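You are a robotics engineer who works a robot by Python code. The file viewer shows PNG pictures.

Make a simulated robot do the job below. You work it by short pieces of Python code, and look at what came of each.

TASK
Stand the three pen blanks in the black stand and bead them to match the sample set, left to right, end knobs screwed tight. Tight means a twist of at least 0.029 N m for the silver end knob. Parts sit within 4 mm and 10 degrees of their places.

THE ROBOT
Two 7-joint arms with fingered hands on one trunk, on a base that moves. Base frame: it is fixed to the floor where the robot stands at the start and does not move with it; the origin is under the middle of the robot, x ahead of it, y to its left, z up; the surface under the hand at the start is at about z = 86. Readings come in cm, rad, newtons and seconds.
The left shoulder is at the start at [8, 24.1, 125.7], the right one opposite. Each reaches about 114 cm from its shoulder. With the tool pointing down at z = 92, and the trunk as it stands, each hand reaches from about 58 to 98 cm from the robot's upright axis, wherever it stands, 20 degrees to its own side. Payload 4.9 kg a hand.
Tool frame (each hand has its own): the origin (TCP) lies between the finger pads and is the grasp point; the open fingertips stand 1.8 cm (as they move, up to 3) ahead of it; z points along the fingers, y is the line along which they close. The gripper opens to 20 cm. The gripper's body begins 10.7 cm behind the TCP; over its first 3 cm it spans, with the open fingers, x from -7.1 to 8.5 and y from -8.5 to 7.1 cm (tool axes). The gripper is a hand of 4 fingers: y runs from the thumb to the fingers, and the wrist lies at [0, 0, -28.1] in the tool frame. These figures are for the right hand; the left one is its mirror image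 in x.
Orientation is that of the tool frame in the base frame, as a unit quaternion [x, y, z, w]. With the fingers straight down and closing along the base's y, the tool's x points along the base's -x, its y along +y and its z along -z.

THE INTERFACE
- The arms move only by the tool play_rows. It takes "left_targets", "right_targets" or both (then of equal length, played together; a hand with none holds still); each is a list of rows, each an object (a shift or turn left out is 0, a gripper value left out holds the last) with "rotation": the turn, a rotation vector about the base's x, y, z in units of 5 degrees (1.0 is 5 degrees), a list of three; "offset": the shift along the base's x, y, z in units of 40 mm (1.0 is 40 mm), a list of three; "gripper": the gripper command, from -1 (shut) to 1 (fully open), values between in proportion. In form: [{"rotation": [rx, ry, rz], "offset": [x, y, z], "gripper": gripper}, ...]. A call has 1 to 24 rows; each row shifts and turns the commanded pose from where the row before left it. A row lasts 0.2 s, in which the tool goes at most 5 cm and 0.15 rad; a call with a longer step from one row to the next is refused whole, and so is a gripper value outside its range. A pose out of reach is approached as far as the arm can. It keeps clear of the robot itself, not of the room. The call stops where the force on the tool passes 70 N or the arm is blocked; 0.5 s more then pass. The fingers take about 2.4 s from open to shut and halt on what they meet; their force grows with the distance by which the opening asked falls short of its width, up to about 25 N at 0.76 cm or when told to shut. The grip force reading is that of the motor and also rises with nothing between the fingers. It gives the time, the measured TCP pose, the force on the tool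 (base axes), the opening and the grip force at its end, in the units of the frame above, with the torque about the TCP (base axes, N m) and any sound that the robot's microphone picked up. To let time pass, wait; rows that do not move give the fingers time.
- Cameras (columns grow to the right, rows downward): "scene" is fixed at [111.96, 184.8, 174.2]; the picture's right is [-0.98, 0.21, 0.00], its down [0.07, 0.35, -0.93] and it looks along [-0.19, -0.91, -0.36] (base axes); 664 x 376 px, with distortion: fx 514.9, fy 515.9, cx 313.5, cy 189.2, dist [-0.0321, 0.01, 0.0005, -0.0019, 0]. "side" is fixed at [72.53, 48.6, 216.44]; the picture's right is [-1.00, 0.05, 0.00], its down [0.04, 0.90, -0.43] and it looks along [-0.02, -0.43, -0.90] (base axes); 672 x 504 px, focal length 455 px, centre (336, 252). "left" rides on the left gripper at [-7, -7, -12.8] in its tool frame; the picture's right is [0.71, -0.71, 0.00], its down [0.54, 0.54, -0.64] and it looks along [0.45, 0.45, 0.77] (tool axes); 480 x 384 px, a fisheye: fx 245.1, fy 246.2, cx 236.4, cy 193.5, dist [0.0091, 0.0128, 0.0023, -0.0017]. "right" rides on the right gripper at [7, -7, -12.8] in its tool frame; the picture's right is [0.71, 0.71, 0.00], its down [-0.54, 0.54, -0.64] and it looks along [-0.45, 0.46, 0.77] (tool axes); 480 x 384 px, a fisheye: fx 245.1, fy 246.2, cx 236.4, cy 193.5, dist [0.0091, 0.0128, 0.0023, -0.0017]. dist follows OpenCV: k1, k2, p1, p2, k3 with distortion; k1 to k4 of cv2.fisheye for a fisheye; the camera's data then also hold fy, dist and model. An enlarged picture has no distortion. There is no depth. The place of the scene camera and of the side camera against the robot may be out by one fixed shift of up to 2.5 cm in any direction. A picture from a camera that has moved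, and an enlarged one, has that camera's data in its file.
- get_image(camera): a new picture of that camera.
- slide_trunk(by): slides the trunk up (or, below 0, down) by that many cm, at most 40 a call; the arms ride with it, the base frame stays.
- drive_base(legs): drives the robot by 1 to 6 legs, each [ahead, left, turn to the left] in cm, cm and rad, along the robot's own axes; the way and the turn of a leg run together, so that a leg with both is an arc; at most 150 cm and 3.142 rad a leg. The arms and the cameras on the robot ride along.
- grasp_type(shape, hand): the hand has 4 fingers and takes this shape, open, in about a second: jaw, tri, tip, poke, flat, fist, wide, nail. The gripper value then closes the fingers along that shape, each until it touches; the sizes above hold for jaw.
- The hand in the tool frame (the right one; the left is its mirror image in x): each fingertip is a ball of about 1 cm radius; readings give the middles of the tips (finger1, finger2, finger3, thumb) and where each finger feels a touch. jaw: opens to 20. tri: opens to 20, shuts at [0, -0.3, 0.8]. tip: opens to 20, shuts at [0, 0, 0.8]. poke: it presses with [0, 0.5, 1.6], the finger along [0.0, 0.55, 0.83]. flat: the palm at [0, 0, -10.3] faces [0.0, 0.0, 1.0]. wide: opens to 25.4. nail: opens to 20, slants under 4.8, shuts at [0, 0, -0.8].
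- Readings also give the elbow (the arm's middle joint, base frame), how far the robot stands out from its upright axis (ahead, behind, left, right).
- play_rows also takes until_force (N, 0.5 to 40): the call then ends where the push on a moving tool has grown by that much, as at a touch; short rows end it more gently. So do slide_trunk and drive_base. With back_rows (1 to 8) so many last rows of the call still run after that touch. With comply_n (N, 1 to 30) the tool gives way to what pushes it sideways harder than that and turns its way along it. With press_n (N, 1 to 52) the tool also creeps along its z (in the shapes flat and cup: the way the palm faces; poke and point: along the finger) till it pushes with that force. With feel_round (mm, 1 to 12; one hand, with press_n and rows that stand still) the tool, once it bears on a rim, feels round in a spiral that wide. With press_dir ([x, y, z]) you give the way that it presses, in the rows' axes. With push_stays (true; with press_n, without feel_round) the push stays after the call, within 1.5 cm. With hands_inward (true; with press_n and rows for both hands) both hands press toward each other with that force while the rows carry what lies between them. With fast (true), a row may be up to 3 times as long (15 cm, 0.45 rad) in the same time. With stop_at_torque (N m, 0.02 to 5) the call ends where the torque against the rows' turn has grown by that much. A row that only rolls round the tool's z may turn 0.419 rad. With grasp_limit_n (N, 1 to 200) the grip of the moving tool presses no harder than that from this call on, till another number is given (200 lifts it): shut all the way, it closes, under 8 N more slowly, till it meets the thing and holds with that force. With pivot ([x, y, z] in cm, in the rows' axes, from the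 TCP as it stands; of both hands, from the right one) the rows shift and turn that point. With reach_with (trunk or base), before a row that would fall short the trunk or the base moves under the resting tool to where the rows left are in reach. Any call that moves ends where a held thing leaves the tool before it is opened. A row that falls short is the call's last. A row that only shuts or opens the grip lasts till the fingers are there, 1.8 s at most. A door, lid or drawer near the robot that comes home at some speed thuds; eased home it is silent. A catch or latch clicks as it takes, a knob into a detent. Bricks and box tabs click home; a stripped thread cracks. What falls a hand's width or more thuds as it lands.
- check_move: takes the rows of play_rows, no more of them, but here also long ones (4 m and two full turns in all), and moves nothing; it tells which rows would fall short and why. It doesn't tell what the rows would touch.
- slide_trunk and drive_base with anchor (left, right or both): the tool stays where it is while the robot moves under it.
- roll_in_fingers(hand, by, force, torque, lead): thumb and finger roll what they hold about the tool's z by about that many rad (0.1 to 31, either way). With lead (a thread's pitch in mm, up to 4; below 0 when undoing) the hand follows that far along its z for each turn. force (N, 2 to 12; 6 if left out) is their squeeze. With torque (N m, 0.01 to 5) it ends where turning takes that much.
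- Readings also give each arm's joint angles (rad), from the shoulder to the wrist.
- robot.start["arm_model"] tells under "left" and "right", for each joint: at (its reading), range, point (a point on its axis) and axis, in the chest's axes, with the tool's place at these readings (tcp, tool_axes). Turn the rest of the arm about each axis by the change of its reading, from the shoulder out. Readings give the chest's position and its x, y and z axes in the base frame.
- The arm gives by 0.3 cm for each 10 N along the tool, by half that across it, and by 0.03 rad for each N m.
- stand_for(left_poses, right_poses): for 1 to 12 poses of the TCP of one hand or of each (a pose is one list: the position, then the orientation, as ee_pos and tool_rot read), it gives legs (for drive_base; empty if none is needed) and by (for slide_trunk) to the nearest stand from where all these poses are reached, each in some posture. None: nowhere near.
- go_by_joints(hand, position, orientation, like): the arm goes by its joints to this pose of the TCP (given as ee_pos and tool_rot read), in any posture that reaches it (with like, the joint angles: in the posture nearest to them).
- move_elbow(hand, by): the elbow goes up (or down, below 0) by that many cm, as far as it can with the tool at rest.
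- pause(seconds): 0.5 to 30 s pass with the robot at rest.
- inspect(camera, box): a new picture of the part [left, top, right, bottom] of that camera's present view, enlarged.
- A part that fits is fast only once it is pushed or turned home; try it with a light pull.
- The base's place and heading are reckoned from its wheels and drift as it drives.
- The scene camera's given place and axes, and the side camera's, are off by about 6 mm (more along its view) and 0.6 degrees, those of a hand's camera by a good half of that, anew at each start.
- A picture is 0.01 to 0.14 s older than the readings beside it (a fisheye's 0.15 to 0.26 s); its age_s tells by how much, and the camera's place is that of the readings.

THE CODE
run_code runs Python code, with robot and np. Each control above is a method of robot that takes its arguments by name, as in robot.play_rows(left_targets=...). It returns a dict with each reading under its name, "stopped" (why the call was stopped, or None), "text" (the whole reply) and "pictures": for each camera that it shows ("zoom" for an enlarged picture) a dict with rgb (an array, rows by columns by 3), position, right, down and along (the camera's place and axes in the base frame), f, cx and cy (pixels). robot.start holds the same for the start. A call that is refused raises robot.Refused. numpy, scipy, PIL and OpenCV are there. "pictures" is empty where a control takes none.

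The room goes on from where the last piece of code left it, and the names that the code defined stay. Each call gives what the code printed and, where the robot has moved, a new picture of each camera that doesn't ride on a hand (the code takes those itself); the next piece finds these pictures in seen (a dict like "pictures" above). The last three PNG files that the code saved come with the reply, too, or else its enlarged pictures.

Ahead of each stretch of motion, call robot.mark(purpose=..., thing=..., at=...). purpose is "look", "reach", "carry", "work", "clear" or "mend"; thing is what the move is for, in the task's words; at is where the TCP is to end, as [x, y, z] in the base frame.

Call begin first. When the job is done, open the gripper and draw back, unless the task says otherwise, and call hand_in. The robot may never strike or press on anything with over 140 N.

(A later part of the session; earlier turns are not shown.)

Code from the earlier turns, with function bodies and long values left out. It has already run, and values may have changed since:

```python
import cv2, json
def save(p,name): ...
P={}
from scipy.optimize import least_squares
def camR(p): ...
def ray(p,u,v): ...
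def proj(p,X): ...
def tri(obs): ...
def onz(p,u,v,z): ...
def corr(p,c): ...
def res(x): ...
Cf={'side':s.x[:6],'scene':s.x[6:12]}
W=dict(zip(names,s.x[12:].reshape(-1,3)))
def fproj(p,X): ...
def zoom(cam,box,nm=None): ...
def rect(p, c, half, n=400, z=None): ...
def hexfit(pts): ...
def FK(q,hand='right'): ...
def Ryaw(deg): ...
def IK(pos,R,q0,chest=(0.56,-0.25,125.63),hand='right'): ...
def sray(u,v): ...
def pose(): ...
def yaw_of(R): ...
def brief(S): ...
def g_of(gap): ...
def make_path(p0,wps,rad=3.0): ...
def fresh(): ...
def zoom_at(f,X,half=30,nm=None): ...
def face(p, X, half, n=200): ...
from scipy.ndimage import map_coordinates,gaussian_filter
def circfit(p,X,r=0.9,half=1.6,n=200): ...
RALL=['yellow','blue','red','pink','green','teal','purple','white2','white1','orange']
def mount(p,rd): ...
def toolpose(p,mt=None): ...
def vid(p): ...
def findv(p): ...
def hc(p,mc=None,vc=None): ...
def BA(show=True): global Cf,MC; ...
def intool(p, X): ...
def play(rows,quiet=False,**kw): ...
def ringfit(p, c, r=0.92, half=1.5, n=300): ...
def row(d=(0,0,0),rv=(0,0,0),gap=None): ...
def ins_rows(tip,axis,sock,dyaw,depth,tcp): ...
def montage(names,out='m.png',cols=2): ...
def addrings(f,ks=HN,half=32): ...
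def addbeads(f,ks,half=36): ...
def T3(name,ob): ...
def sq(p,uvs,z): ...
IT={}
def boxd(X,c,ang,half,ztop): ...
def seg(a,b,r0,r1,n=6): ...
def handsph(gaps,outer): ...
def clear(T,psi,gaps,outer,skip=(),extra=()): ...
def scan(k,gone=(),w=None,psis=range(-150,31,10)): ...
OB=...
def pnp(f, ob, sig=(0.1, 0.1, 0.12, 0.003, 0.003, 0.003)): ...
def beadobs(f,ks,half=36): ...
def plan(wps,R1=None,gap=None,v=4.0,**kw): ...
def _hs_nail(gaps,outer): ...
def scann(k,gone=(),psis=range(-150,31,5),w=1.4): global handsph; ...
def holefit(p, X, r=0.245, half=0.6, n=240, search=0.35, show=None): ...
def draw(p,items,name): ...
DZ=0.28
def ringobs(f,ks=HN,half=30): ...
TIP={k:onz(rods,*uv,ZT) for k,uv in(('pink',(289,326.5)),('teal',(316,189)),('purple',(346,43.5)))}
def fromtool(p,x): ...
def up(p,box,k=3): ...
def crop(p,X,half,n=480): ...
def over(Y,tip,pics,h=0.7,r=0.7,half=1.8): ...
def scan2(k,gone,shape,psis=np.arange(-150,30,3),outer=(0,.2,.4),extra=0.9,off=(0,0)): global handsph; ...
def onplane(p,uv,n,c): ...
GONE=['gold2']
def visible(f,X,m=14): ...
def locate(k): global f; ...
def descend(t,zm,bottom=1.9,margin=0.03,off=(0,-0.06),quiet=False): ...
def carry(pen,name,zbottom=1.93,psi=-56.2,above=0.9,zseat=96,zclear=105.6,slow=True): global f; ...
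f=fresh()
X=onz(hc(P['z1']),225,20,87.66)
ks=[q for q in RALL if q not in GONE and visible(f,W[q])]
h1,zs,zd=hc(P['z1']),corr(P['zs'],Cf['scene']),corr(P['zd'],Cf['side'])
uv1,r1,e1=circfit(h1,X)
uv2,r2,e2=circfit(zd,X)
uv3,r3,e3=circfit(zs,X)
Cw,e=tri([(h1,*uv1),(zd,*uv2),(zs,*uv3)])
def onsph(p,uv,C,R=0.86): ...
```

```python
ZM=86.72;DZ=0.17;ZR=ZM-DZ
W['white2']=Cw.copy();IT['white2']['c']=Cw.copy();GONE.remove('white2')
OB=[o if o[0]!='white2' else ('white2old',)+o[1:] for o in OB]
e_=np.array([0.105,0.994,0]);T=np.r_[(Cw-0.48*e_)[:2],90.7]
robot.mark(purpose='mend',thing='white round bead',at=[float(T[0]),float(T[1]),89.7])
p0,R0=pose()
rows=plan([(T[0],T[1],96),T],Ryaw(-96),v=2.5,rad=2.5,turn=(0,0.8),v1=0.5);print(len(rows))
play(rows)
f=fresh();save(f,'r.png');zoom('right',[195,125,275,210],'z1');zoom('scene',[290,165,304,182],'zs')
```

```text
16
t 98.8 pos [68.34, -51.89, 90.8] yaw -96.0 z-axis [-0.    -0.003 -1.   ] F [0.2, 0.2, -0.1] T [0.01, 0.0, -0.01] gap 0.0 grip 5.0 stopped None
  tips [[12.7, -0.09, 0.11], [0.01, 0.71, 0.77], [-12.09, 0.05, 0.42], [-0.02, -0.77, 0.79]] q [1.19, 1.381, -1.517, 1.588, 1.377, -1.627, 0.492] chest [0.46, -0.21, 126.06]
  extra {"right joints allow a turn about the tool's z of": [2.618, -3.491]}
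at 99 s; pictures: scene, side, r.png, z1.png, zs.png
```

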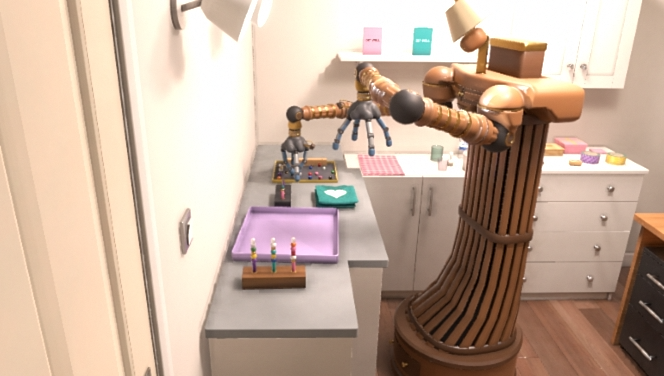

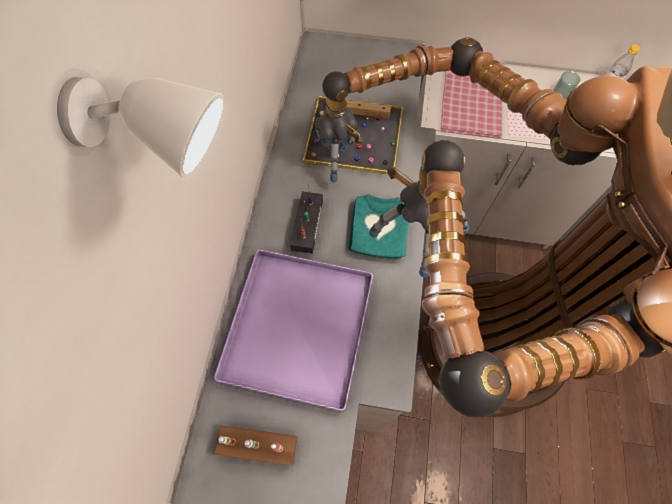

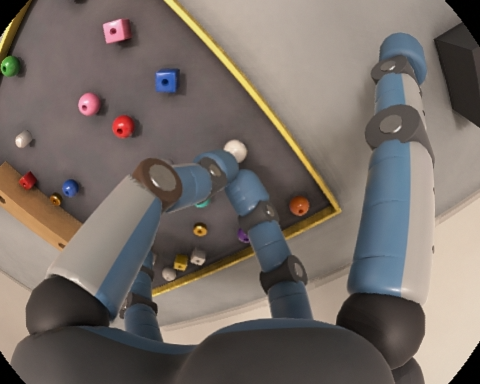

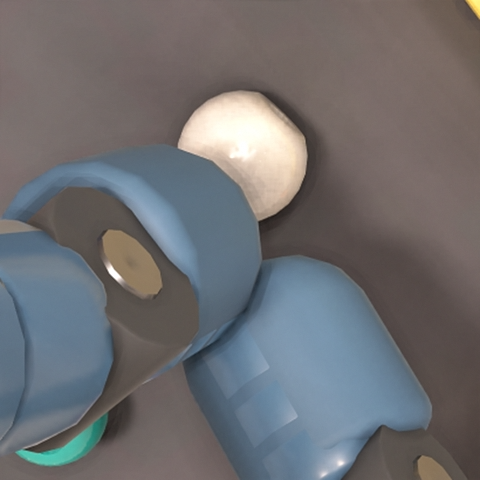

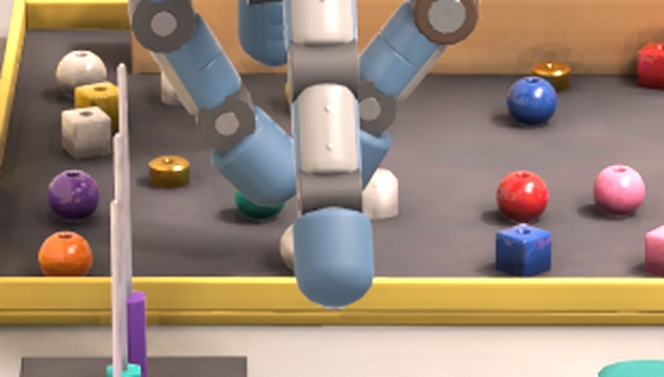

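```python
ks=[q for q in ['red','pink','orange','blue','green'] if visible(f,W[q])];pnp(f,beadobs(f,ks))
h1=hc(P['z1']);uv,r1,e1=circfit(h1,W['white2']);X=onz(h1,*uv,87.6);print(r1,e1,X,intool(f,X))
print(onsph(h1,(283,117),X,0.866))
draw(crop(h1,X,1.5),[(X,.02,(0,255,0))],'d1')
```

```text
view [-0.015  0.029  0.174] [-1.808  0.303  0.4  ] rms 0.29
0.8967188290185767 0.007713832322929421 [ 68.31 -51.51  87.6 ] [ 0.432 -0.128  3.575]
[0.013 0.998 0.069]
at 99 s; pictures: d1.png
```

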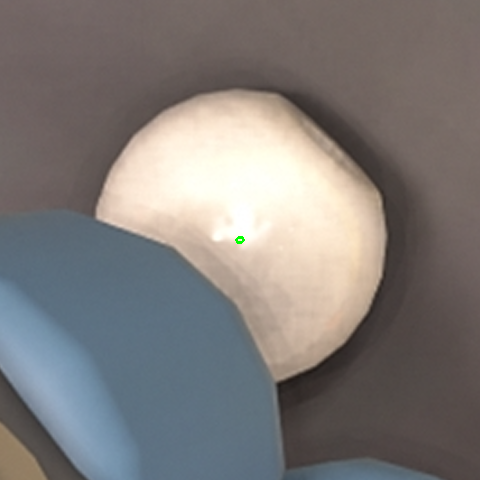

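```python
ZM=86.8;DZ=0.25;ZR=ZM-DZ
p0,R0=pose();d=R0.apply([-0.02,-0.09,0]);d[2]=0
rows=[row(d+[0,0,-0.35],gap=0.4),row([0,0,-0.4]),row([0,0,-0.3]),row([0,0,-0.2])]+[row([0,0,-0.1])]*9
play(rows,until_force=1.5)
f=fresh();zoom('right',[195,125,275,210],'z1')
```

```text
t 101.3 pos [68.26, -51.93, 89.29] yaw -96.0 z-axis [-0.    -0.003 -1.   ] F [0.4, 0.9, 1.6] T [0.0, 0.03, 0.0] gap 0.45 grip 0.1 stopped stopped in row 10 (right hand): the force on the tool changed by as much as was asked; the commanded pose now lies on the row's line, as far along as the tool got
  tips [[14.59, -0.01, -1.38], [0.06, 1.17, 0.71], [-14.54, -0.04, -1.33], [-0.01, -1.19, 0.83]] q [1.192, 1.36, -1.529, 1.585, 1.356, -1.614, 0.487] chest [0.45, -0.19, 126.06]
  extra {'right_touch': [None, [0.04, 0.6, 1.54], None, [0.08, -0.5, 1.44]], "right joints allow a turn about the tool's z of": [2.618, -3.491], 'stopped in row 10 (right hand)': "the force on the tool changed by as much as was asked; the commanded pose now lies on the row's line, as far along as the tool got"}
at 101 s; pictures: scene, side, z1.png
```

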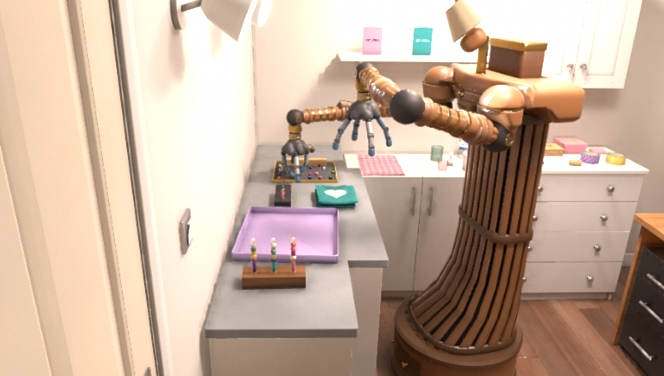

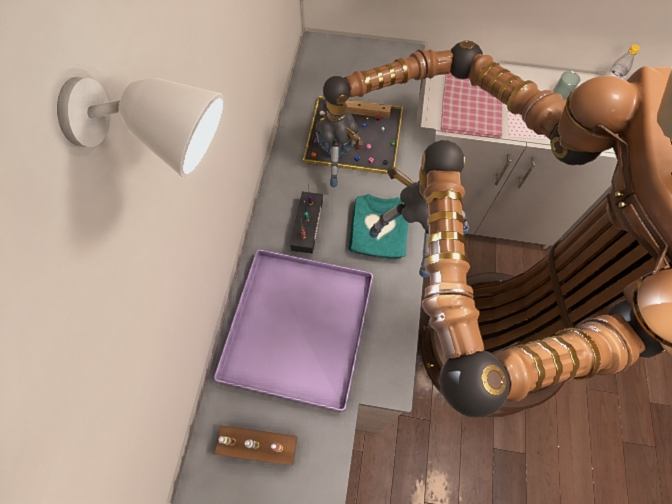

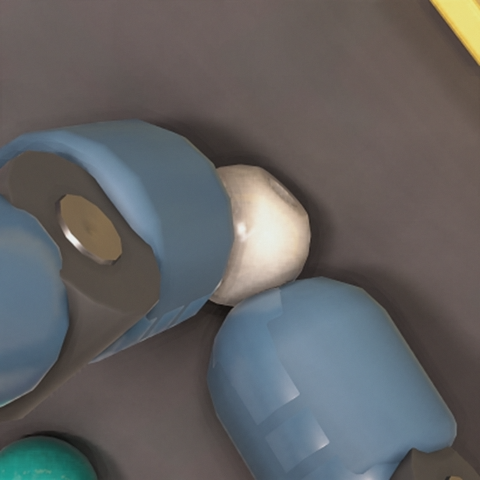

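```python
pnp(f,beadobs(f,ks))
h1=hc(P['z1']);uv,r1,e1=circfit(h1,W['white2']);X=onz(h1,*uv,87.62);print(r1,e1,X,intool(f,X))
def axis_from(p,uv,C,R=0.8):
    o,d=ray(p,*uv);b=(o-C)@d;disc=b*b-((o-C)@(o-C)-R*R);return [(o+d*(-b+s*np.sqrt(max(disc,0)))-C)/R for s in(-1,1)],disc
print(axis_from(h1,(282,191),X))
rows=[row(e_*0.08)]+[row(e_*0.16)]*12+[row(e_*0.05)]
play(rows,press_n=2.5)
f=fresh();zoom('right',[195,125,275,210],'z1');zoom('side',[320,140,350,165],'zd')
```

```text
view [ 0.061  0.06  -0.136] [ 0.446 -1.525  0.134] rms 0.31
0.9004403396743141 0.03780666489491147 [ 68.174 -51.55   87.62 ] [ 0.35  -0.191  1.679]
([array([ 0.235,  0.96 , -0.353]), array([ 0.235,  0.96 , -0.353])], np.float64(-0.06526782397816078))
t 104.3 pos [68.55, -49.87, 89.04] yaw -96.0 z-axis [-0.    -0.003 -1.   ] F [-0.7, 0.4, 1.1] T [0.02, -0.02, 0.01] gap 0.53 grip 0.1 stopped None
  tips [[14.59, -0.01, -1.38], [0.06, 1.17, 0.71], [-14.54, -0.04, -1.33], [0.03, -1.08, 0.79]] q [1.173, 1.349, -1.529, 1.606, 1.347, -1.62, 0.527] chest [0.46, -0.18, 126.06]
  extra {'right_touch': [None, [-0.38, 0.56, 1.24], None, None], "right joints allow a turn about the tool's z of": [2.618, -3.491]}
at 104 s; pictures: scene, side, z1.png, zd.png
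```

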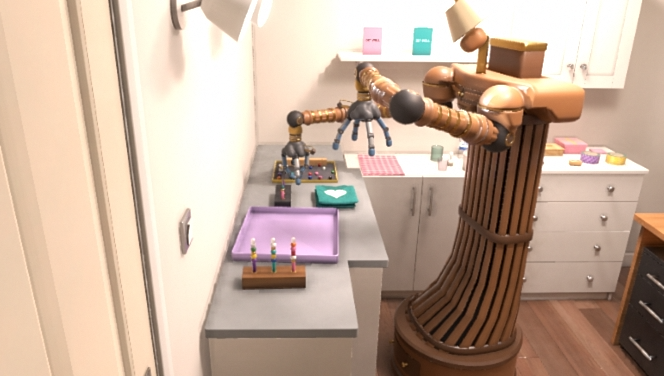

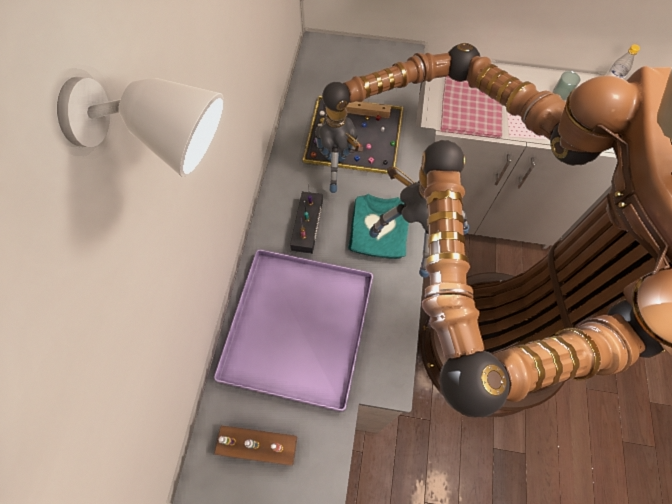

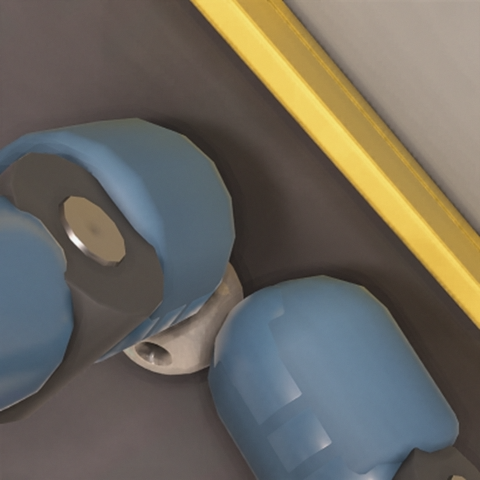

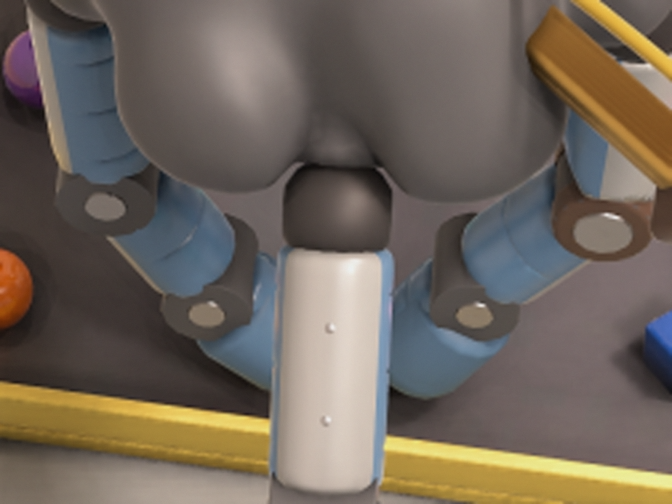

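```python
pnp(f,beadobs(f,ks))
h1=hc(P['z1']);X0=onz(h1,178,308,87.62)
def sphfit(p,pts,z,R=0.9):
    # sphere centre at height z from outline points
    def r(c):
        C=np.r_[c,z];return [np.linalg.norm(np.cross(C-ray(p,*uv)[0],ray(p,*uv)[1]))-R for uv in pts]
    s=least_squares(r,onz(p,*np.mean(pts,0),z)[:2]+0.01);return np.r_[s.x,z],s.fun
X,e=sphfit(h1,[(124,351),(140,366),(170,375),(200,370),(243,297),(238,278),(230,264)],87.64);print(X,e,intool(f,X),axis_from(h1,(153,353),X))
```

```text
skip orange 0.917007863062702 0.00865911042871154
view [-0.044  0.032 -0.052] [ 0.335  0.229 -0.769] rms 0.17
[ 68.419 -50.77   87.64 ] [-0.011  0.008  0.004 -0.003 -0.005 -0.     0.003] [-0.863 -0.034  1.455] ([array([-0.082, -0.397,  0.914]), array([ 0.268, -0.959,  0.088])], np.float64(0.17942185662047905))
at 104 s; pictures: 300_zoom.png, 301_zoom.png, 302_zoom.png
```

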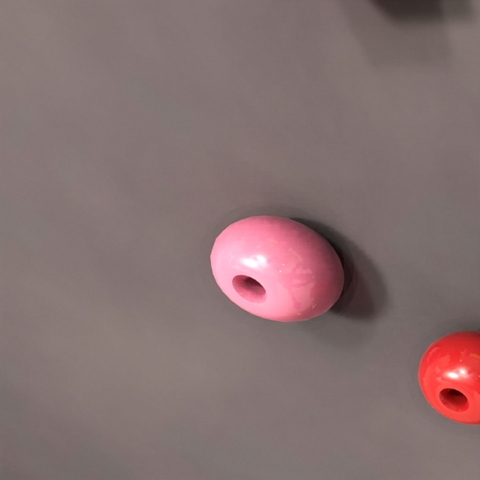

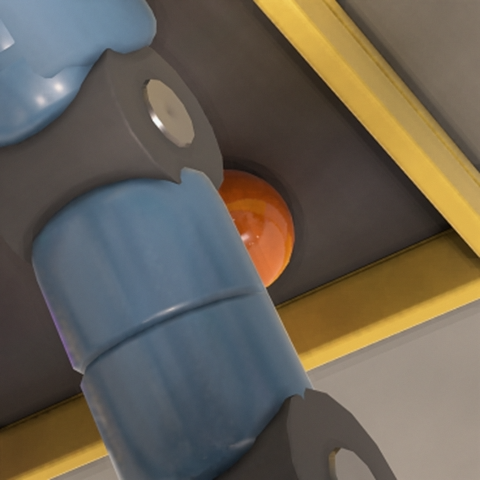

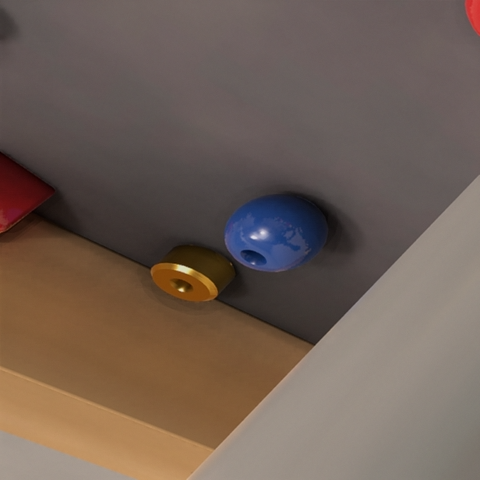

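```python
rows=[row(e_*0.12+[0,0,-0.05]),row(e_*0.12+[0,0,-0.05]),row(e_*0.12+[0,0,0.02]),row(e_*0.1+[0,0,0.35]),row(-e_*0.3+[0,0,0.6]),row(-e_*0.45+[0,0,0.3],gap=2.7),row(-e_*0.2)]
play(rows)
f=fresh();zoom('right',[195,125,275,210],'z1')
```

```text
t 106.2 pos [68.48, -50.21, 90.17] yaw -96.0 z-axis [-0.    -0.003 -1.   ] F [0.7, -0.2, -0.1] T [0.0, -0.01, -0.03] gap 2.51 grip 0.1 stopped None
  tips [[14.59, -0.01, -1.38], [0.03, 2.28, 0.76], [-14.54, -0.04, -1.33], [-0.02, -2.3, 0.85]] q [1.176, 1.358, -1.511, 1.606, 1.356, -1.635, 0.518] chest [0.47, -0.19, 126.06]
  extra {"right joints allow a turn about the tool's z of": [2.618, -3.491]}
at 106 s; pictures: scene, side, z1.png
```

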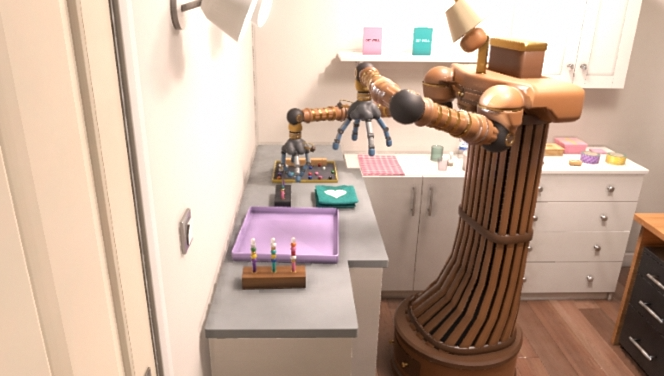

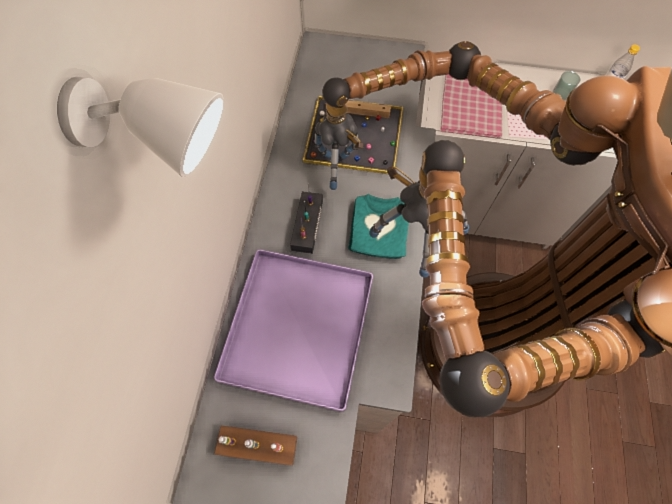

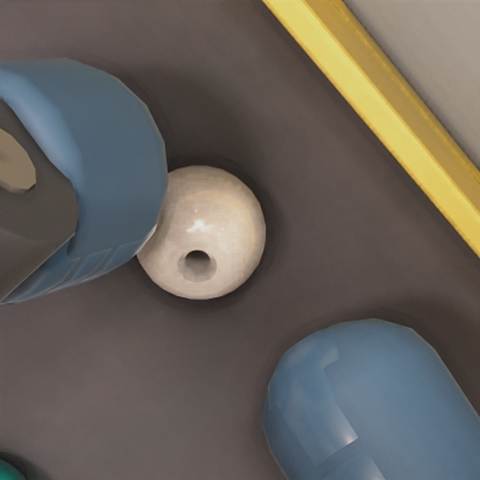

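```python
W['white2']=onz(hc(P['z1']),200,232,87.6);IT['white2']['c']=W['white2'].copy()
ob=beadobs(f,['red','pink','blue','green']);pnp(f,ob)
h1=hc(P['z1']);uv,r1,e1=circfit(h1,W['white2']);X=onz(h1,*uv,87.6);W['white2']=X;t=intool(f,X);zm=intool(f,np.r_[X[:2],ZM])[2]+DZ
print(r1,e1,X,t,zm,axis_from(h1,(197,266),X)[0][0])
robot.mark(purpose='reach',thing='white round bead',at=[float(X[0]),float(X[1]),ZR+1.9])
descend(t,zm,margin=-0.12,off=(0,-0.02))
def held(f,nm='z1',R=0.9):
    # the held round bead in the tool frame (on the pinch's middle plane y=ymid)
    p=zoom('right',[200,135,270,205],nm);h=hc(p);X=fromtool(f,[0,0,0.9]);uv,r1,e1=circfit(h,X)
    o,d=ray(h,*uv);A=intool(f,o);Bq=intool(f,o+d)-A
    return A,Bq,r1,e1
f=fresh();A,Bq,r1,e1=held(f);print('on the mat',A+Bq*(0.85-A[2])/Bq[2],r1,e1)
```

```text
skip red 0.9816006917731381 0.02001612328600423
skip green 0.8910592290412686 0.008095003819778927
view [-0.011  0.173 -0.137] [ 1.929 -0.373 -1.997] rms 0.27
0.9061254137873104 0.003906418836608346 [ 68.385 -50.608  87.6  ] [-0.384 -0.112  2.587] 3.6369191035199933 [-0.01   0.009  1.   ]
t 108.1 pos [68.31, -50.52, 88.57] yaw -96.0 z-axis [-0.003 -0.003 -1.   ] F [-0.3, 0.3, 0.9] T [0.02, 0.0, -0.01] gap 2.65 grip 0.1 stopped stopped in row 6 (right hand): the force on the tool changed by as much as was asked; the commanded pose now lies on the row's line, as far along as the tool got
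  tips [[14.59, -0.01, -1.38], [0.03, 2.28, 0.76], [-14.54, -0.04, -1.33], [-0.02, -2.3, 0.85]] q [1.183, 1.337, -1.525, 1.597, 1.333, -1.621, 0.508] chest [0.45, -0.18, 126.06]
  extra {'right_touch': [None, None, None, [0.18, -2.48, 2.04]], "right joints allow a turn about the tool's z of": [2.618, -3.491], 'stopped in row 6 (right hand)': "the force on the tool changed by as much as was asked; the commanded pose now lies on the row's line, as far along as the tool got"}
on the mat [0.099 0.005 0.85 ] 0.898182914742875 0.0035648467525282138
at 108 s; pictures: scene, side, z1.png
```

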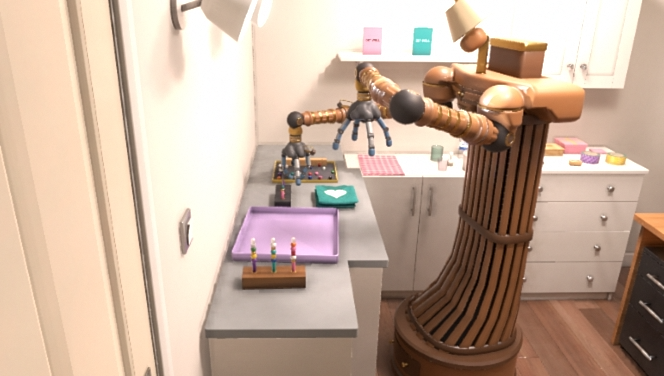

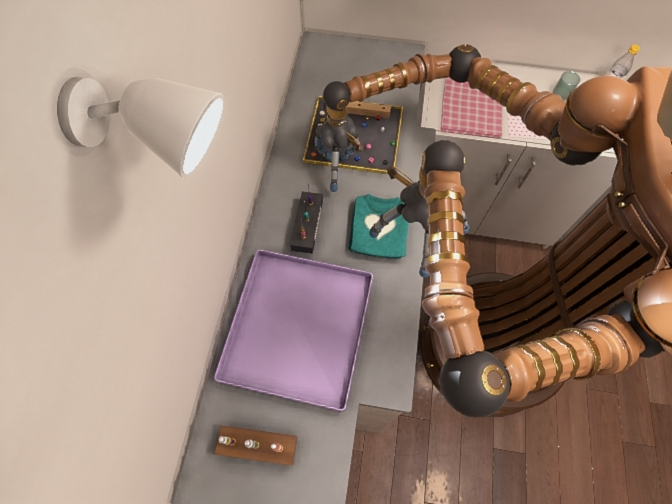

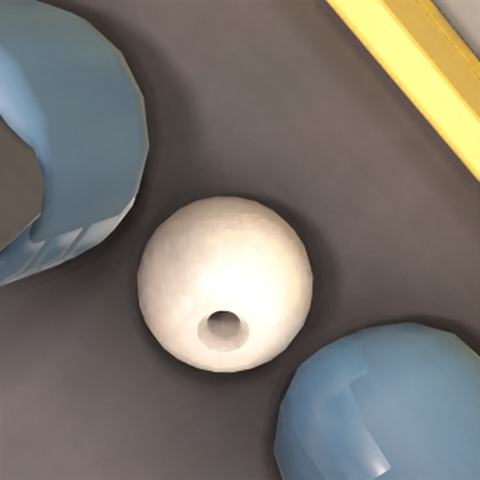

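```python
def show_held(nm='z1',y=0.0):
    global f
    f=fresh();A,Bq,r1,e1=held(f,nm);print('   bead at y=%.2f:'%y,A+Bq*(y-A[1])/Bq[1],round(r1,3),round(e1,3))
play([dict(row([0,0,0.001]),gripper=-1) for i in range(4)],grasp_limit_n=2);show_held('z1')
robot.mark(purpose='carry',thing='white round bead',at=[80.0,-18.6,96.5])
play([row([0,0,0.15]),row([0,0,0.25]),row([0,0,0.1])]);show_held('z2')
S=robot.pause(seconds=1.5);brief(S);show_held('z3')
S=robot.pause(seconds=1.5);brief(S);show_held('z4')
montage(['z1','z2','z3','z4'])
```

```text
t 109.4 pos [68.31, -50.52, 88.56] yaw -96.0 z-axis [-0.    -0.003 -1.   ] F [0.6, -0.5, 0.0] T [0.01, 0.04, 0.03] gap 1.26 grip 2.0 stopped None
  tips [[13.98, -0.03, -0.76], [0.07, 1.63, 0.78], [-13.98, -0.01, -0.8], [0.02, -1.56, 0.79]] q [1.183, 1.337, -1.525, 1.597, 1.333, -1.62, 0.508] chest [0.46, -0.18, 126.06]
  extra {'left_mean force': [0.21, 0.12, 0.11], 'right_mean force': [0.34, 0.06, 1.52], 'right_touch': [None, [-0.04, 1.21, 1.32], None, [0.03, -0.87, 0.99]], "right joints allow a turn about the tool's z of": [2.618, -3.491]}
   bead at y=0.00: [0.012 0.    0.99 ] 0.901 0.007
t 110.3 pos [68.32, -50.6, 88.97] yaw -96.0 z-axis [-0.    -0.003 -1.   ] F [-0.8, 0.4, -0.7] T [0.01, -0.05, -0.02] gap 1.21 grip 1.7 stopped None
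  tips [[13.71, -0.03, -0.7], [0.07, 1.63, 0.78], [-13.68, -0.07, -0.65], [0.02, -1.56, 0.79]] q [1.182, 1.34, -1.518, 1.599, 1.337, -1.627, 0.508] chest [0.46, -0.19, 126.06]
  extra {'right_touch': [None, [0.0, 0.78, 0.97], None, [-0.01, -0.78, 0.98]], "right joints allow a turn about the tool's z of": [2.618, -3.491]}
   bead at y=0.00: [ 0.016 -0.     1.019] 0.899 0.005
t 111.8 pos [68.31, -50.6, 88.94] yaw -96.0 z-axis [-0.    -0.003 -1.   ] F [-0.5, 0.6, 0.1] T [-0.03, 0.02, 0.0] gap 1.21 grip 2.1 stopped None
  tips [[13.71, -0.03, -0.7], [0.07, 1.63, 0.78], [-13.68, -0.07, -0.65], [0.02, -1.56, 0.79]] q [1.182, 1.34, -1.518, 1.599, 1.337, -1.627, 0.508] chest [0.46, -0.19, 126.06]
  extra {'left_mean force': [0.3, 0.13, -0.04], 'right_mean force': [0.32, -0.15, 0.0], 'right_touch': [None, [-0.03, 0.77, 0.97], None, [-0.02, -0.72, 0.95]]}
   bead at y=0.00: [0.014 0.    1.025] 0.9 0.005
t 113.3 pos [68.31, -50.6, 88.94] yaw -96.0 z-axis [-0.    -0.003 -1.   ] F [-1.0, 0.5, 0.3] T [0.0, -0.02, 0.02] gap 1.21 grip 2.0 stopped None
  tips [[13.71, -0.03, -0.7], [0.07, 1.63, 0.78], [-13.68, -0.07, -0.65], [0.02, -1.56, 0.79]] q [1.182, 1.34, -1.518, 1.599, 1.337, -1.627, 0.508] chest [0.46, -0.19, 126.06]
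  extra {'left_mean force': [-0.08, 0.12, 0.11], 'right_mean force': [0.0, 0.07, -0.08], 'right_touch': [None, [-0.05, 0.75, 0.95], None, [-0.03, -0.78, 1.04]]}
   bead at y=0.00: [ 0.014 -0.     1.025] 0.9 0.006
at 113 s; pictures: scene, side, z3.png, z4.png, m.png
```

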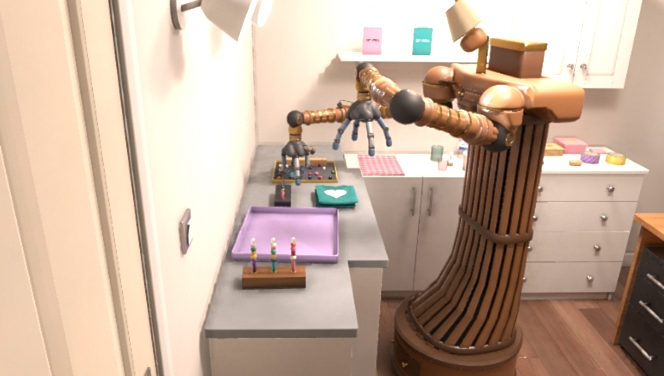

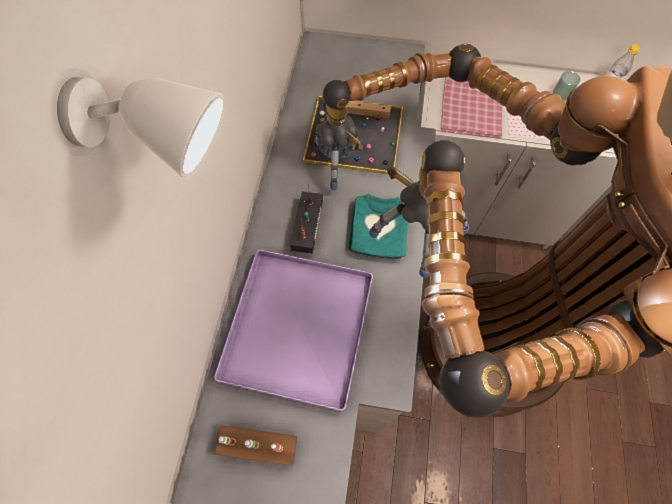

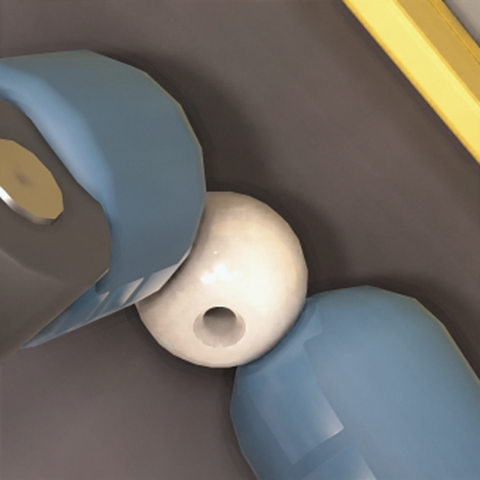

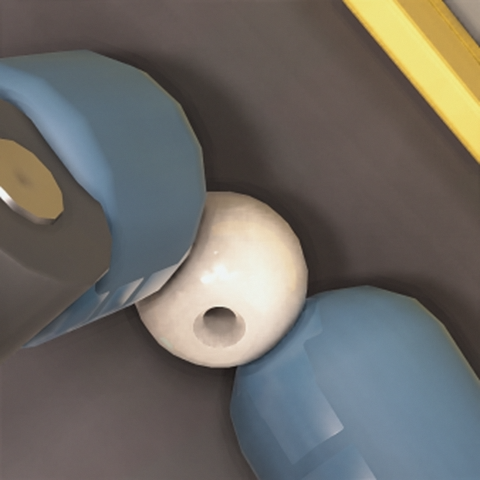

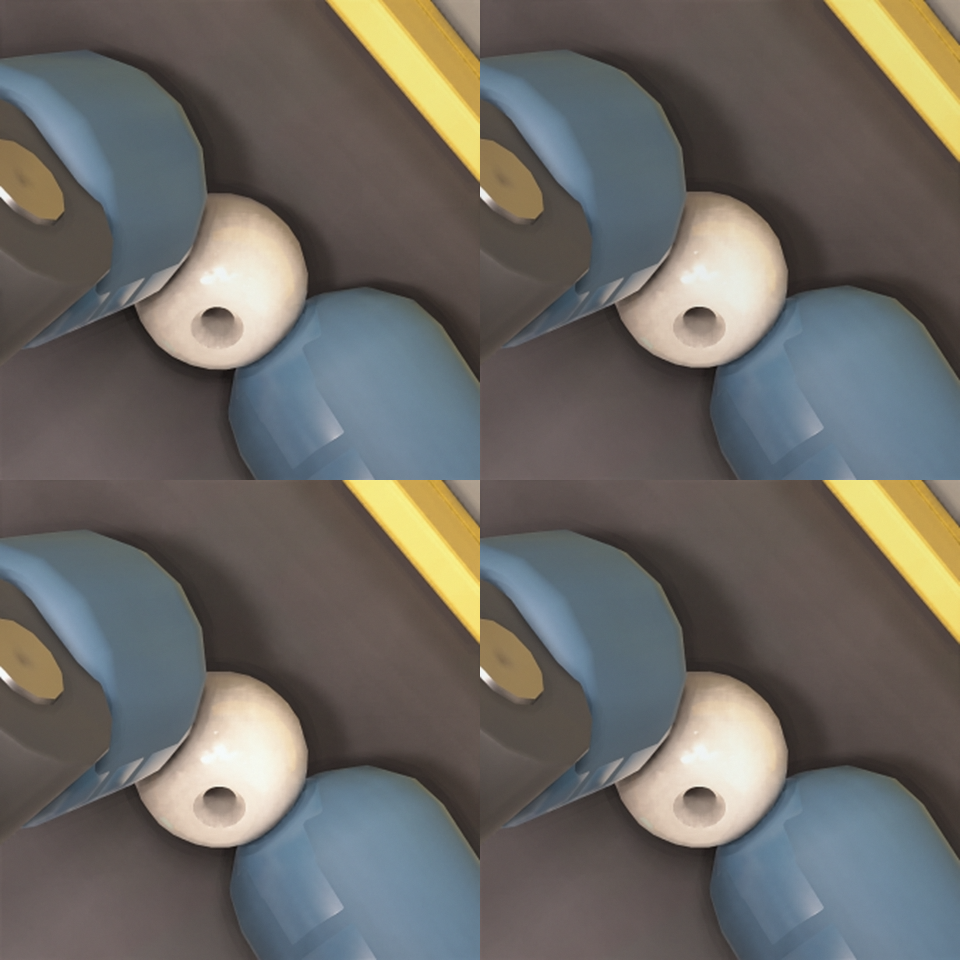

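```python
GONE.append('white2')
p0,R0=pose()
play(plan([(p0[0],p0[1],96)],Ryaw(-85),v=2.0,turn=(0.4,1),v0=0.3,v1=0.5));show_held('z1')
```

```text
t 114.9 pos [68.3, -50.69, 96.14] yaw -85.1 z-axis [-0.004 -0.002 -1.   ] F [-0.2, -0.3, 0.2] T [0.0, 0.02, -0.01] gap 1.37 grip 1.7 stopped None
  tips [[13.55, 0.02, -0.47], [0.07, 1.63, 0.78], [-13.68, -0.07, -0.65], [0.02, -1.56, 0.79]] q [1.178, 1.426, -1.449, 1.618, 1.431, -1.7, 0.335] chest [0.56, -0.2, 125.83]
  extra {'right_touch': [None, [0.0, 0.77, 0.98], None, [-0.03, -0.73, 1.07]], "right joints allow a turn about the tool's z of": [2.793, -3.316]}
   bead at y=0.00: [0.018 0.    0.969] 0.9 0.007
at 115 s; pictures: scene, side, z1.png
```

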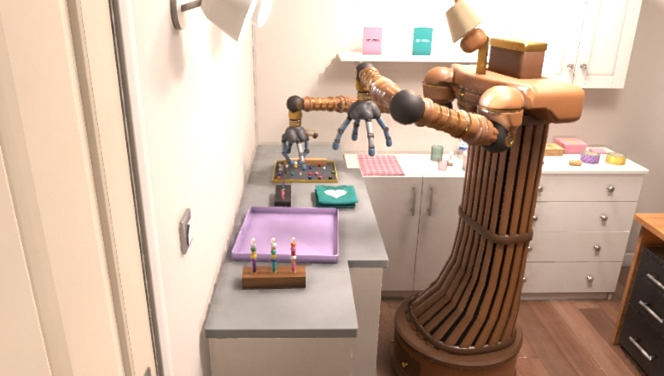

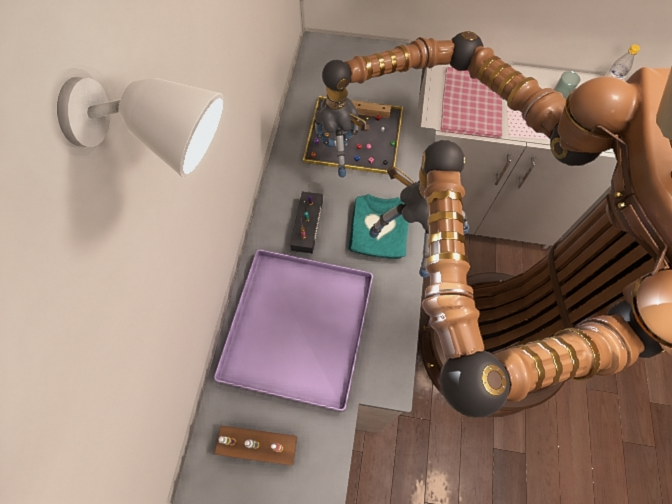

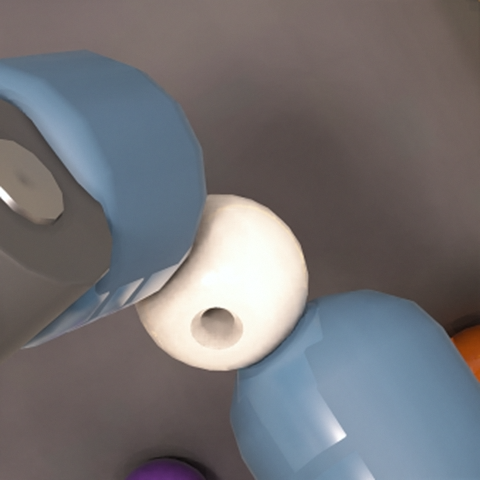

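```python
def carry(pen,name,zbottom=2.05,psi=-56.2,above=0.9,zseat=96,zclear=105.6,v=3.2,rise=7,mark=True):
    global f
    tip=TIP[pen];T=np.array([tip[0],tip[1],tip[2]-DZ+above+zbottom])
    if mark:robot.mark(purpose='carry',thing=name,at=[float(T[0]),float(T[1]),zseat])
    p0,R0=pose();zc=max(zclear,T[2]+1.0)
    u=np.r_[T[:2]-p0[:2],0];L=np.linalg.norm(u);u/=L
    mid=np.r_[(p0+u*min(L*0.45,10))[:2],zc]
    rows=plan([(p0[0],p0[1],p0[2]+rise),mid,(T[0],T[1],zc),T],Ryaw(psi),v=v,rad=3,turn=(0.1,0.85),v0=0.3,v1=0.5)
    play(rows);f=fresh()
carry('pink','white round bead',rise=2,mark=False)
save(f,'r.png');zoom('right',[195,125,275,210],'z1');zoom('scene',[272,160,296,184],'zs');zoom('side',[280,195,320,235],'zd')
```

```text
t 118.3 pos [79.94, -18.66, 104.09] yaw -56.3 z-axis [-0.004  0.005 -1.   ] F [-0.3, -0.4, 0.0] T [0.0, 0.0, 0.03] gap 1.38 grip 2.5 stopped None
  tips [[13.55, 0.02, -0.47], [0.07, 1.63, 0.78], [-13.68, -0.07, -0.65], [0.02, -1.56, 0.79]] q [0.572, 1.578, -1.436, 1.368, 1.552, -1.703, 0.206] chest [0.78, -0.06, 126.32]
  extra {'right_touch': [None, [0.04, 0.75, 0.96], None, [0.0, -0.74, 1.04]], "right joints allow a turn about the tool's z of": [2.793, -3.142]}
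at 118 s; pictures: scene, side, z1.png, zs.png, zd.png
```

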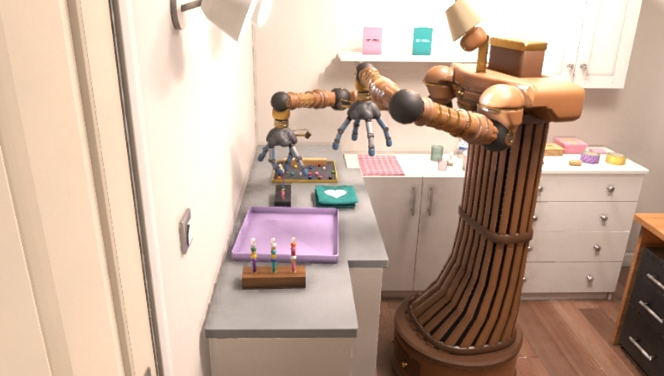

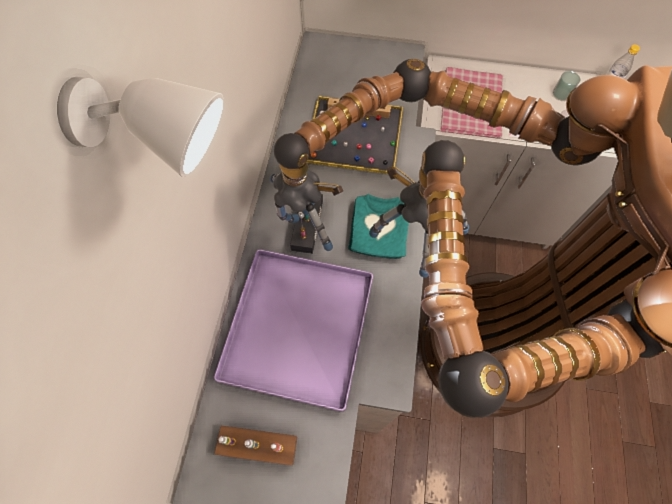

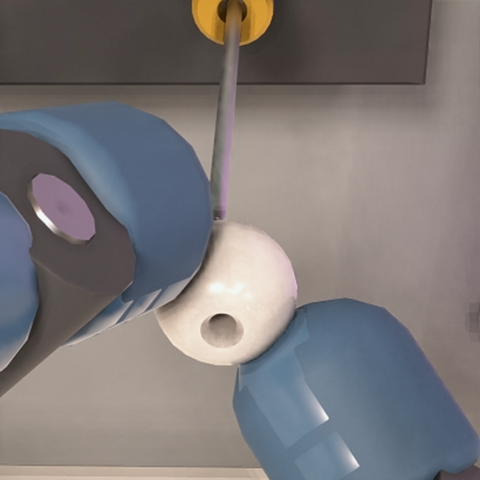

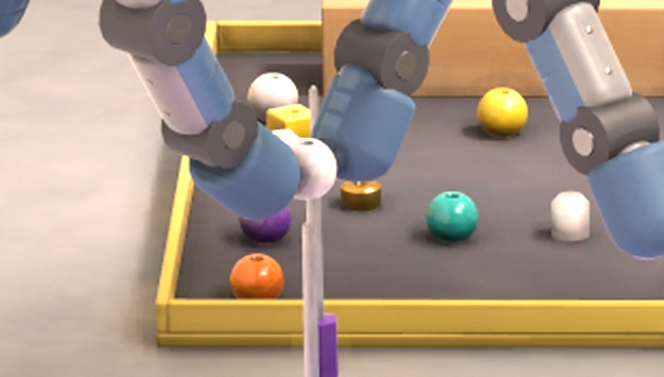

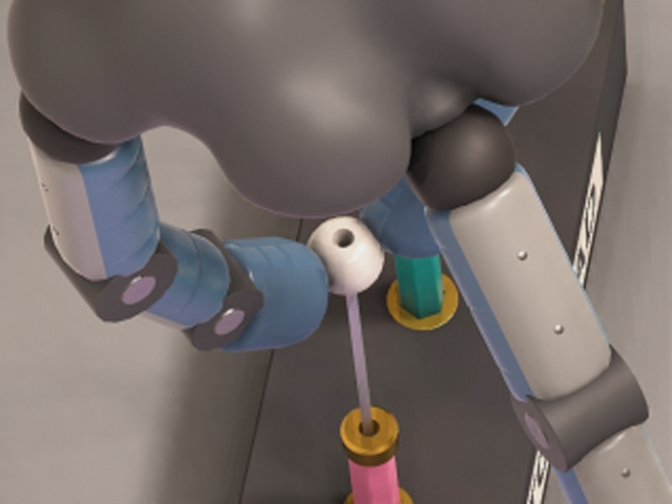

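```python
def gradimg(p,sig=1.0):
    lab=gaussian_filter(cv2.cvtColor(np.asarray(p['rgb']).astype(np.uint8),cv2.COLOR_RGB2LAB).astype(float),(sig,sig,0))
    return np.gradient(lab,axis=1),np.gradient(lab,axis=0)
def projn(p,X):
    c=(np.asarray(X)-p['position'])@np.linalg.inv(camR(p)).T;return np.stack([p['cx']+p['f']*c[...,0]/c[...,2],p['cy']+p['f']*c[...,1]/c[...,2]],-1)
def rodplane(p,base,tip,z0,z1,r=0.15,rng=0.35):
    # plane through the camera that holds the rod; returns its normal and two points on it
    a=base+(tip-base)*(z0-base[2])/(tip[2]-base[2]);b=base+(tip-base)*(z1-base[2])/(tip[2]-base[2])
    n=np.cross(b-a,a-p['position']);n/=np.linalg.norm(n)
    t=np.linspace(0,1,70);s=np.arange(-rng-r-.05,rng+r+.05,0.005)
    uv=projn(p,a+t[:,None,None]*(b-a)+s[None,:,None]*n)-.5
    lab=gaussian_filter(cv2.cvtColor(np.asarray(p['rgb']).astype(np.uint8),cv2.COLOR_RGB2LAB).astype(float),(.7,.7,0))
    im=np.stack([map_coordinates(lab[...,c],[uv[...,1],uv[...,0]],order=1,mode='nearest') for c in range(3)],-1)
    g=np.sqrt(np.linalg.norm(np.gradient(gaussian_filter(im,(0,2,0)),axis=1),axis=-1))
    o=np.arange(-rng,rng,0.005);A,Bb=np.meshgrid(o,o,indexing='ij');sc_=np.zeros(A.shape)
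    for i,tt in enumerate(t):
        m=A*(1-tt)+Bb*tt;sc_+=np.interp(m-r,s,g[i])+np.interp(m+r,s,g[i])
    j=np.unravel_index(sc_.argmax(),sc_.shape);a2,b2=a+A[j]*n,b+Bb[j]*n
    n2=np.cross(b2-a2,a2-p['position']);n2/=np.linalg.norm(n2);return n2,n2@a2
def rodline(pics,pen,z0):
    base=W['h_'+pen];tip=TIP[pen];pl=[rodplane(p,base,tip,z0,z1) for p,z1 in pics]
    def at(z):
        A=np.array([n[:2] for n,c in pl]);b=np.array([c-n[2]*z for n,c in pl]);return np.r_[np.linalg.lstsq(A,b,rcond=None)[0],z]
    return at
SBOX={'pink':[280,195,320,240],'teal':[284,180,324,225],'purple':[288,165,328,210]}
def dots(p,items,name,X,half):
    q=crop(p,X,half);im=np.ascontiguousarray(q['rgb']).copy()
    for pts,col in items:
        for u in projn(q,np.array(pts))-.5:cv2.circle(im,(int(round(u[0])),int(round(u[1]))),1,col,-1)
    P[name]=dict(q,rgb=im)
def circ(C,ax,r,n=20):
    ax=ax/np.linalg.norm(ax);e1=np.cross(ax,[1,0.1,0.2]);e1/=np.linalg.norm(e1);e2=np.cross(ax,e1);return [C+r*(np.cos(t)*e1+np.sin(t)*e2) for t in np.linspace(0,2*np.pi,n,endpoint=False)]
def rodedges(p,at,z0,z1=101.25,r=.15):
    a,b=at(z0),at(z1);n=np.cross(b-a,a-p['position']);n/=np.linalg.norm(n);return [a+(b-a)*t+s*r*n for t in np.linspace(0,1,14) for s in(1,-1)]+[at(101.5)]
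def hover_round(pen,ztop):
    global f
    f=fresh();pnp(f,ringobs(f))
    X=fromtool(f,[0,0,1.0]);ph=hc(zoom('right',[195,120,275,210]));ps=corr(zoom('side',SBOX[pen]),Cf['side'])
    uv1,r1,e1=circfit(ph,X);X1=onz(ph,*uv1,X[2]);uv2,r2,e2=circfit(ps,X1,half=1.4)
    C,e=tri([(ph,*uv1),(ps,*uv2)]);print('centre',C,'fit',np.round([r1,e1,r2,e2],3),np.round(e,3),'tool',intool(f,C))
    Yh,s1=holefit(ph,C+[0,0,.8],search=.3);Ys,s2=holefit(ps,C+[0,0,.8],search=.3)
    ah=axis_from(ph,proj(ph,Yh),onz(ph,*uv1,C[2]))[0][0];as_=axis_from(ps,proj(ps,Ys),onz(ps,*uv2,C[2]))[0][0];print('axis hand',ah,'side',as_,round(s1,2),round(s2,2))
    at=rodline([(ph,100.6),(ps,100.6)],pen,ztop+0.5);tip=at(101.5);print('rod tip',tip,'at stack',at(ztop),'socket',at(90.68),W['h_'+pen])
    for p,nm,a in((ph,'o0',ah),(ps,'o1',as_)):
        dots(p,[(circ(C,C-p['position'],.9,30),(0,255,255)),(circ(C+.8*ah,ah,.245),(0,255,0)),(rodedges(p,at,ztop+.3),(255,0,0))],nm,C-[0,0,2.2],2.9)
    montage(['o0','o1']);return C,ah,at
C,ah,at=hover_round('pink',94.85)
```

```text
view [ 0.006  0.056 -0.041] [1.253 0.115 1.214] rms 0.1
centre [ 80.04  -18.58  103.085] fit [0.908 0.015 0.903 0.007] [0.026 0.026] tool [-0.002 -0.     0.939]
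axis hand [-0.003 -0.01   1.   ] side [-0.009 -0.015  1.   ] 2.0 2.0
rod tip [ 80.024 -18.676 101.5  ] at stack [ 80.056 -18.558  94.85 ] socket [ 80.075 -18.484  90.68 ] [ 80.027 -18.389  90.676]
at 118 s; pictures: m.png
```

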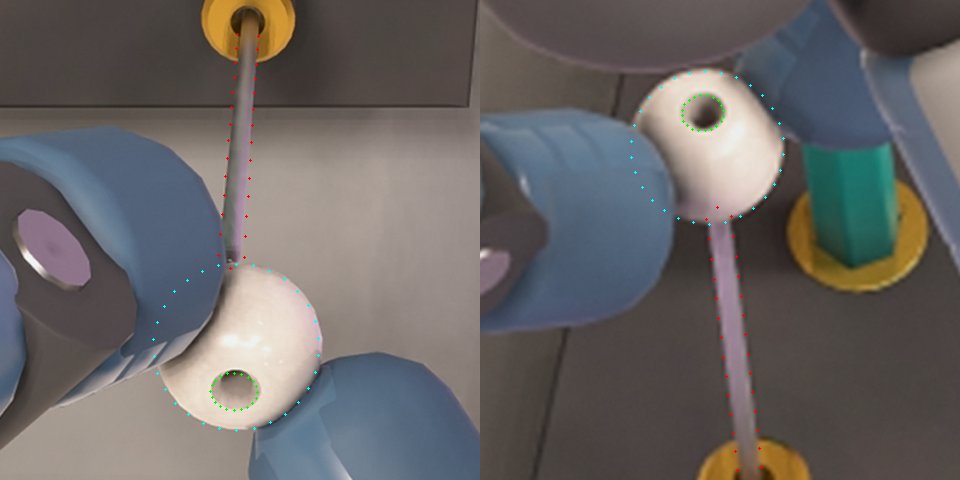

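```python
_rp=rodplane
def rodplane(p,base,tip,z0,z1,r=0.128,rng=0.35): return _rp(p,base,tip,z0,z1,r,rng)
def thread(Cb,at,ztop,h,tilt=None,dyaw=0,leave=0.2,uf=2.0):
    # Cb: the middle of the hole's lower end; h: bead height
    tip=at(101.5);gapz=Cb[2]-101.5;p0,R0=pose();w=np.zeros(3) if tilt is None else np.cross(tilt,(tip-at(ztop-1))/np.linalg.norm(tip-at(ztop-1)))
    w=w+[0,0,np.radians(dyaw)]
    tcp=fromtool(f,[0,0,-DZ]);d=tip-Cb-np.cross(w,Cb-tcp);d[2]=0
    rows=[row(d*0.7+[0,0,-min(0.2,gapz*.25)],w*0.6),row(d*0.3+[0,0,-min(0.25,gapz*.25)],w*0.4)];z=Cb[2]-min(.2,gapz*.25)-min(.25,gapz*.25)
    while z>101.85:
        s=min(0.35,z-101.75);rows.append(row([0,0,-s]));z-=s
    zend=ztop+leave;steps=[]
    for s in[0.2,0.2,0.2,0.25,0.35]:
        if z-sum(steps)-s>zend+0.1:steps.append(s)
    rem=z-sum(steps)-zend
    if rem>0.9:
        n=int(np.ceil((rem-0.4)/0.5));steps+=[(rem-0.4)/n]*n+[0.27,0.13]
    else:steps+=[rem/2]*2 if rem>0.25 else [rem]
    for s in steps:
        dd=at(min(z-s,101.5))-at(min(z,101.5));dd[2]=-s;rows.append(row(dd));z-=s
    print(len(rows),'rows; shift',d,'turn',w,'down %.2f'%(Cb[2]-zend))
    z0=S['right_ee_pos'][2];play(rows,until_force=uf);print('went down %.2f'%(z0-S['right_ee_pos'][2]))
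thread(C-0.8*ah+[0,0.015,0],at,94.8,1.6)
f=fresh();zoom('right',[195,125,275,225],'z1');zoom('scene',[272,170,296,196],'zs')
```

```text
21 rows; shift [-0.018 -0.118  0.   ] turn [0. 0. 0.] down 7.29
t 123.0 pos [79.96, -18.51, 96.82] yaw -56.3 z-axis [-0.004  0.005 -1.   ] F [0.6, 0.6, 0.5] T [-0.02, 0.0, -0.01] gap 1.24 grip 1.9 stopped None
  tips [[13.55, 0.02, -0.47], [0.07, 1.63, 0.78], [-13.68, -0.07, -0.65], [-0.04, -1.47, 0.78]] q [0.579, 1.506, -1.503, 1.381, 1.494, -1.623, 0.208] chest [0.6, -0.2, 126.01]
  extra {'right_touch': [None, [0.0, 0.72, 1.0], None, [0.02, -0.72, 0.99]], "right joints allow a turn about the tool's z of": [2.793, -3.142]}
went down 7.27
at 123 s; pictures: scene, side, z1.png, zs.png
```

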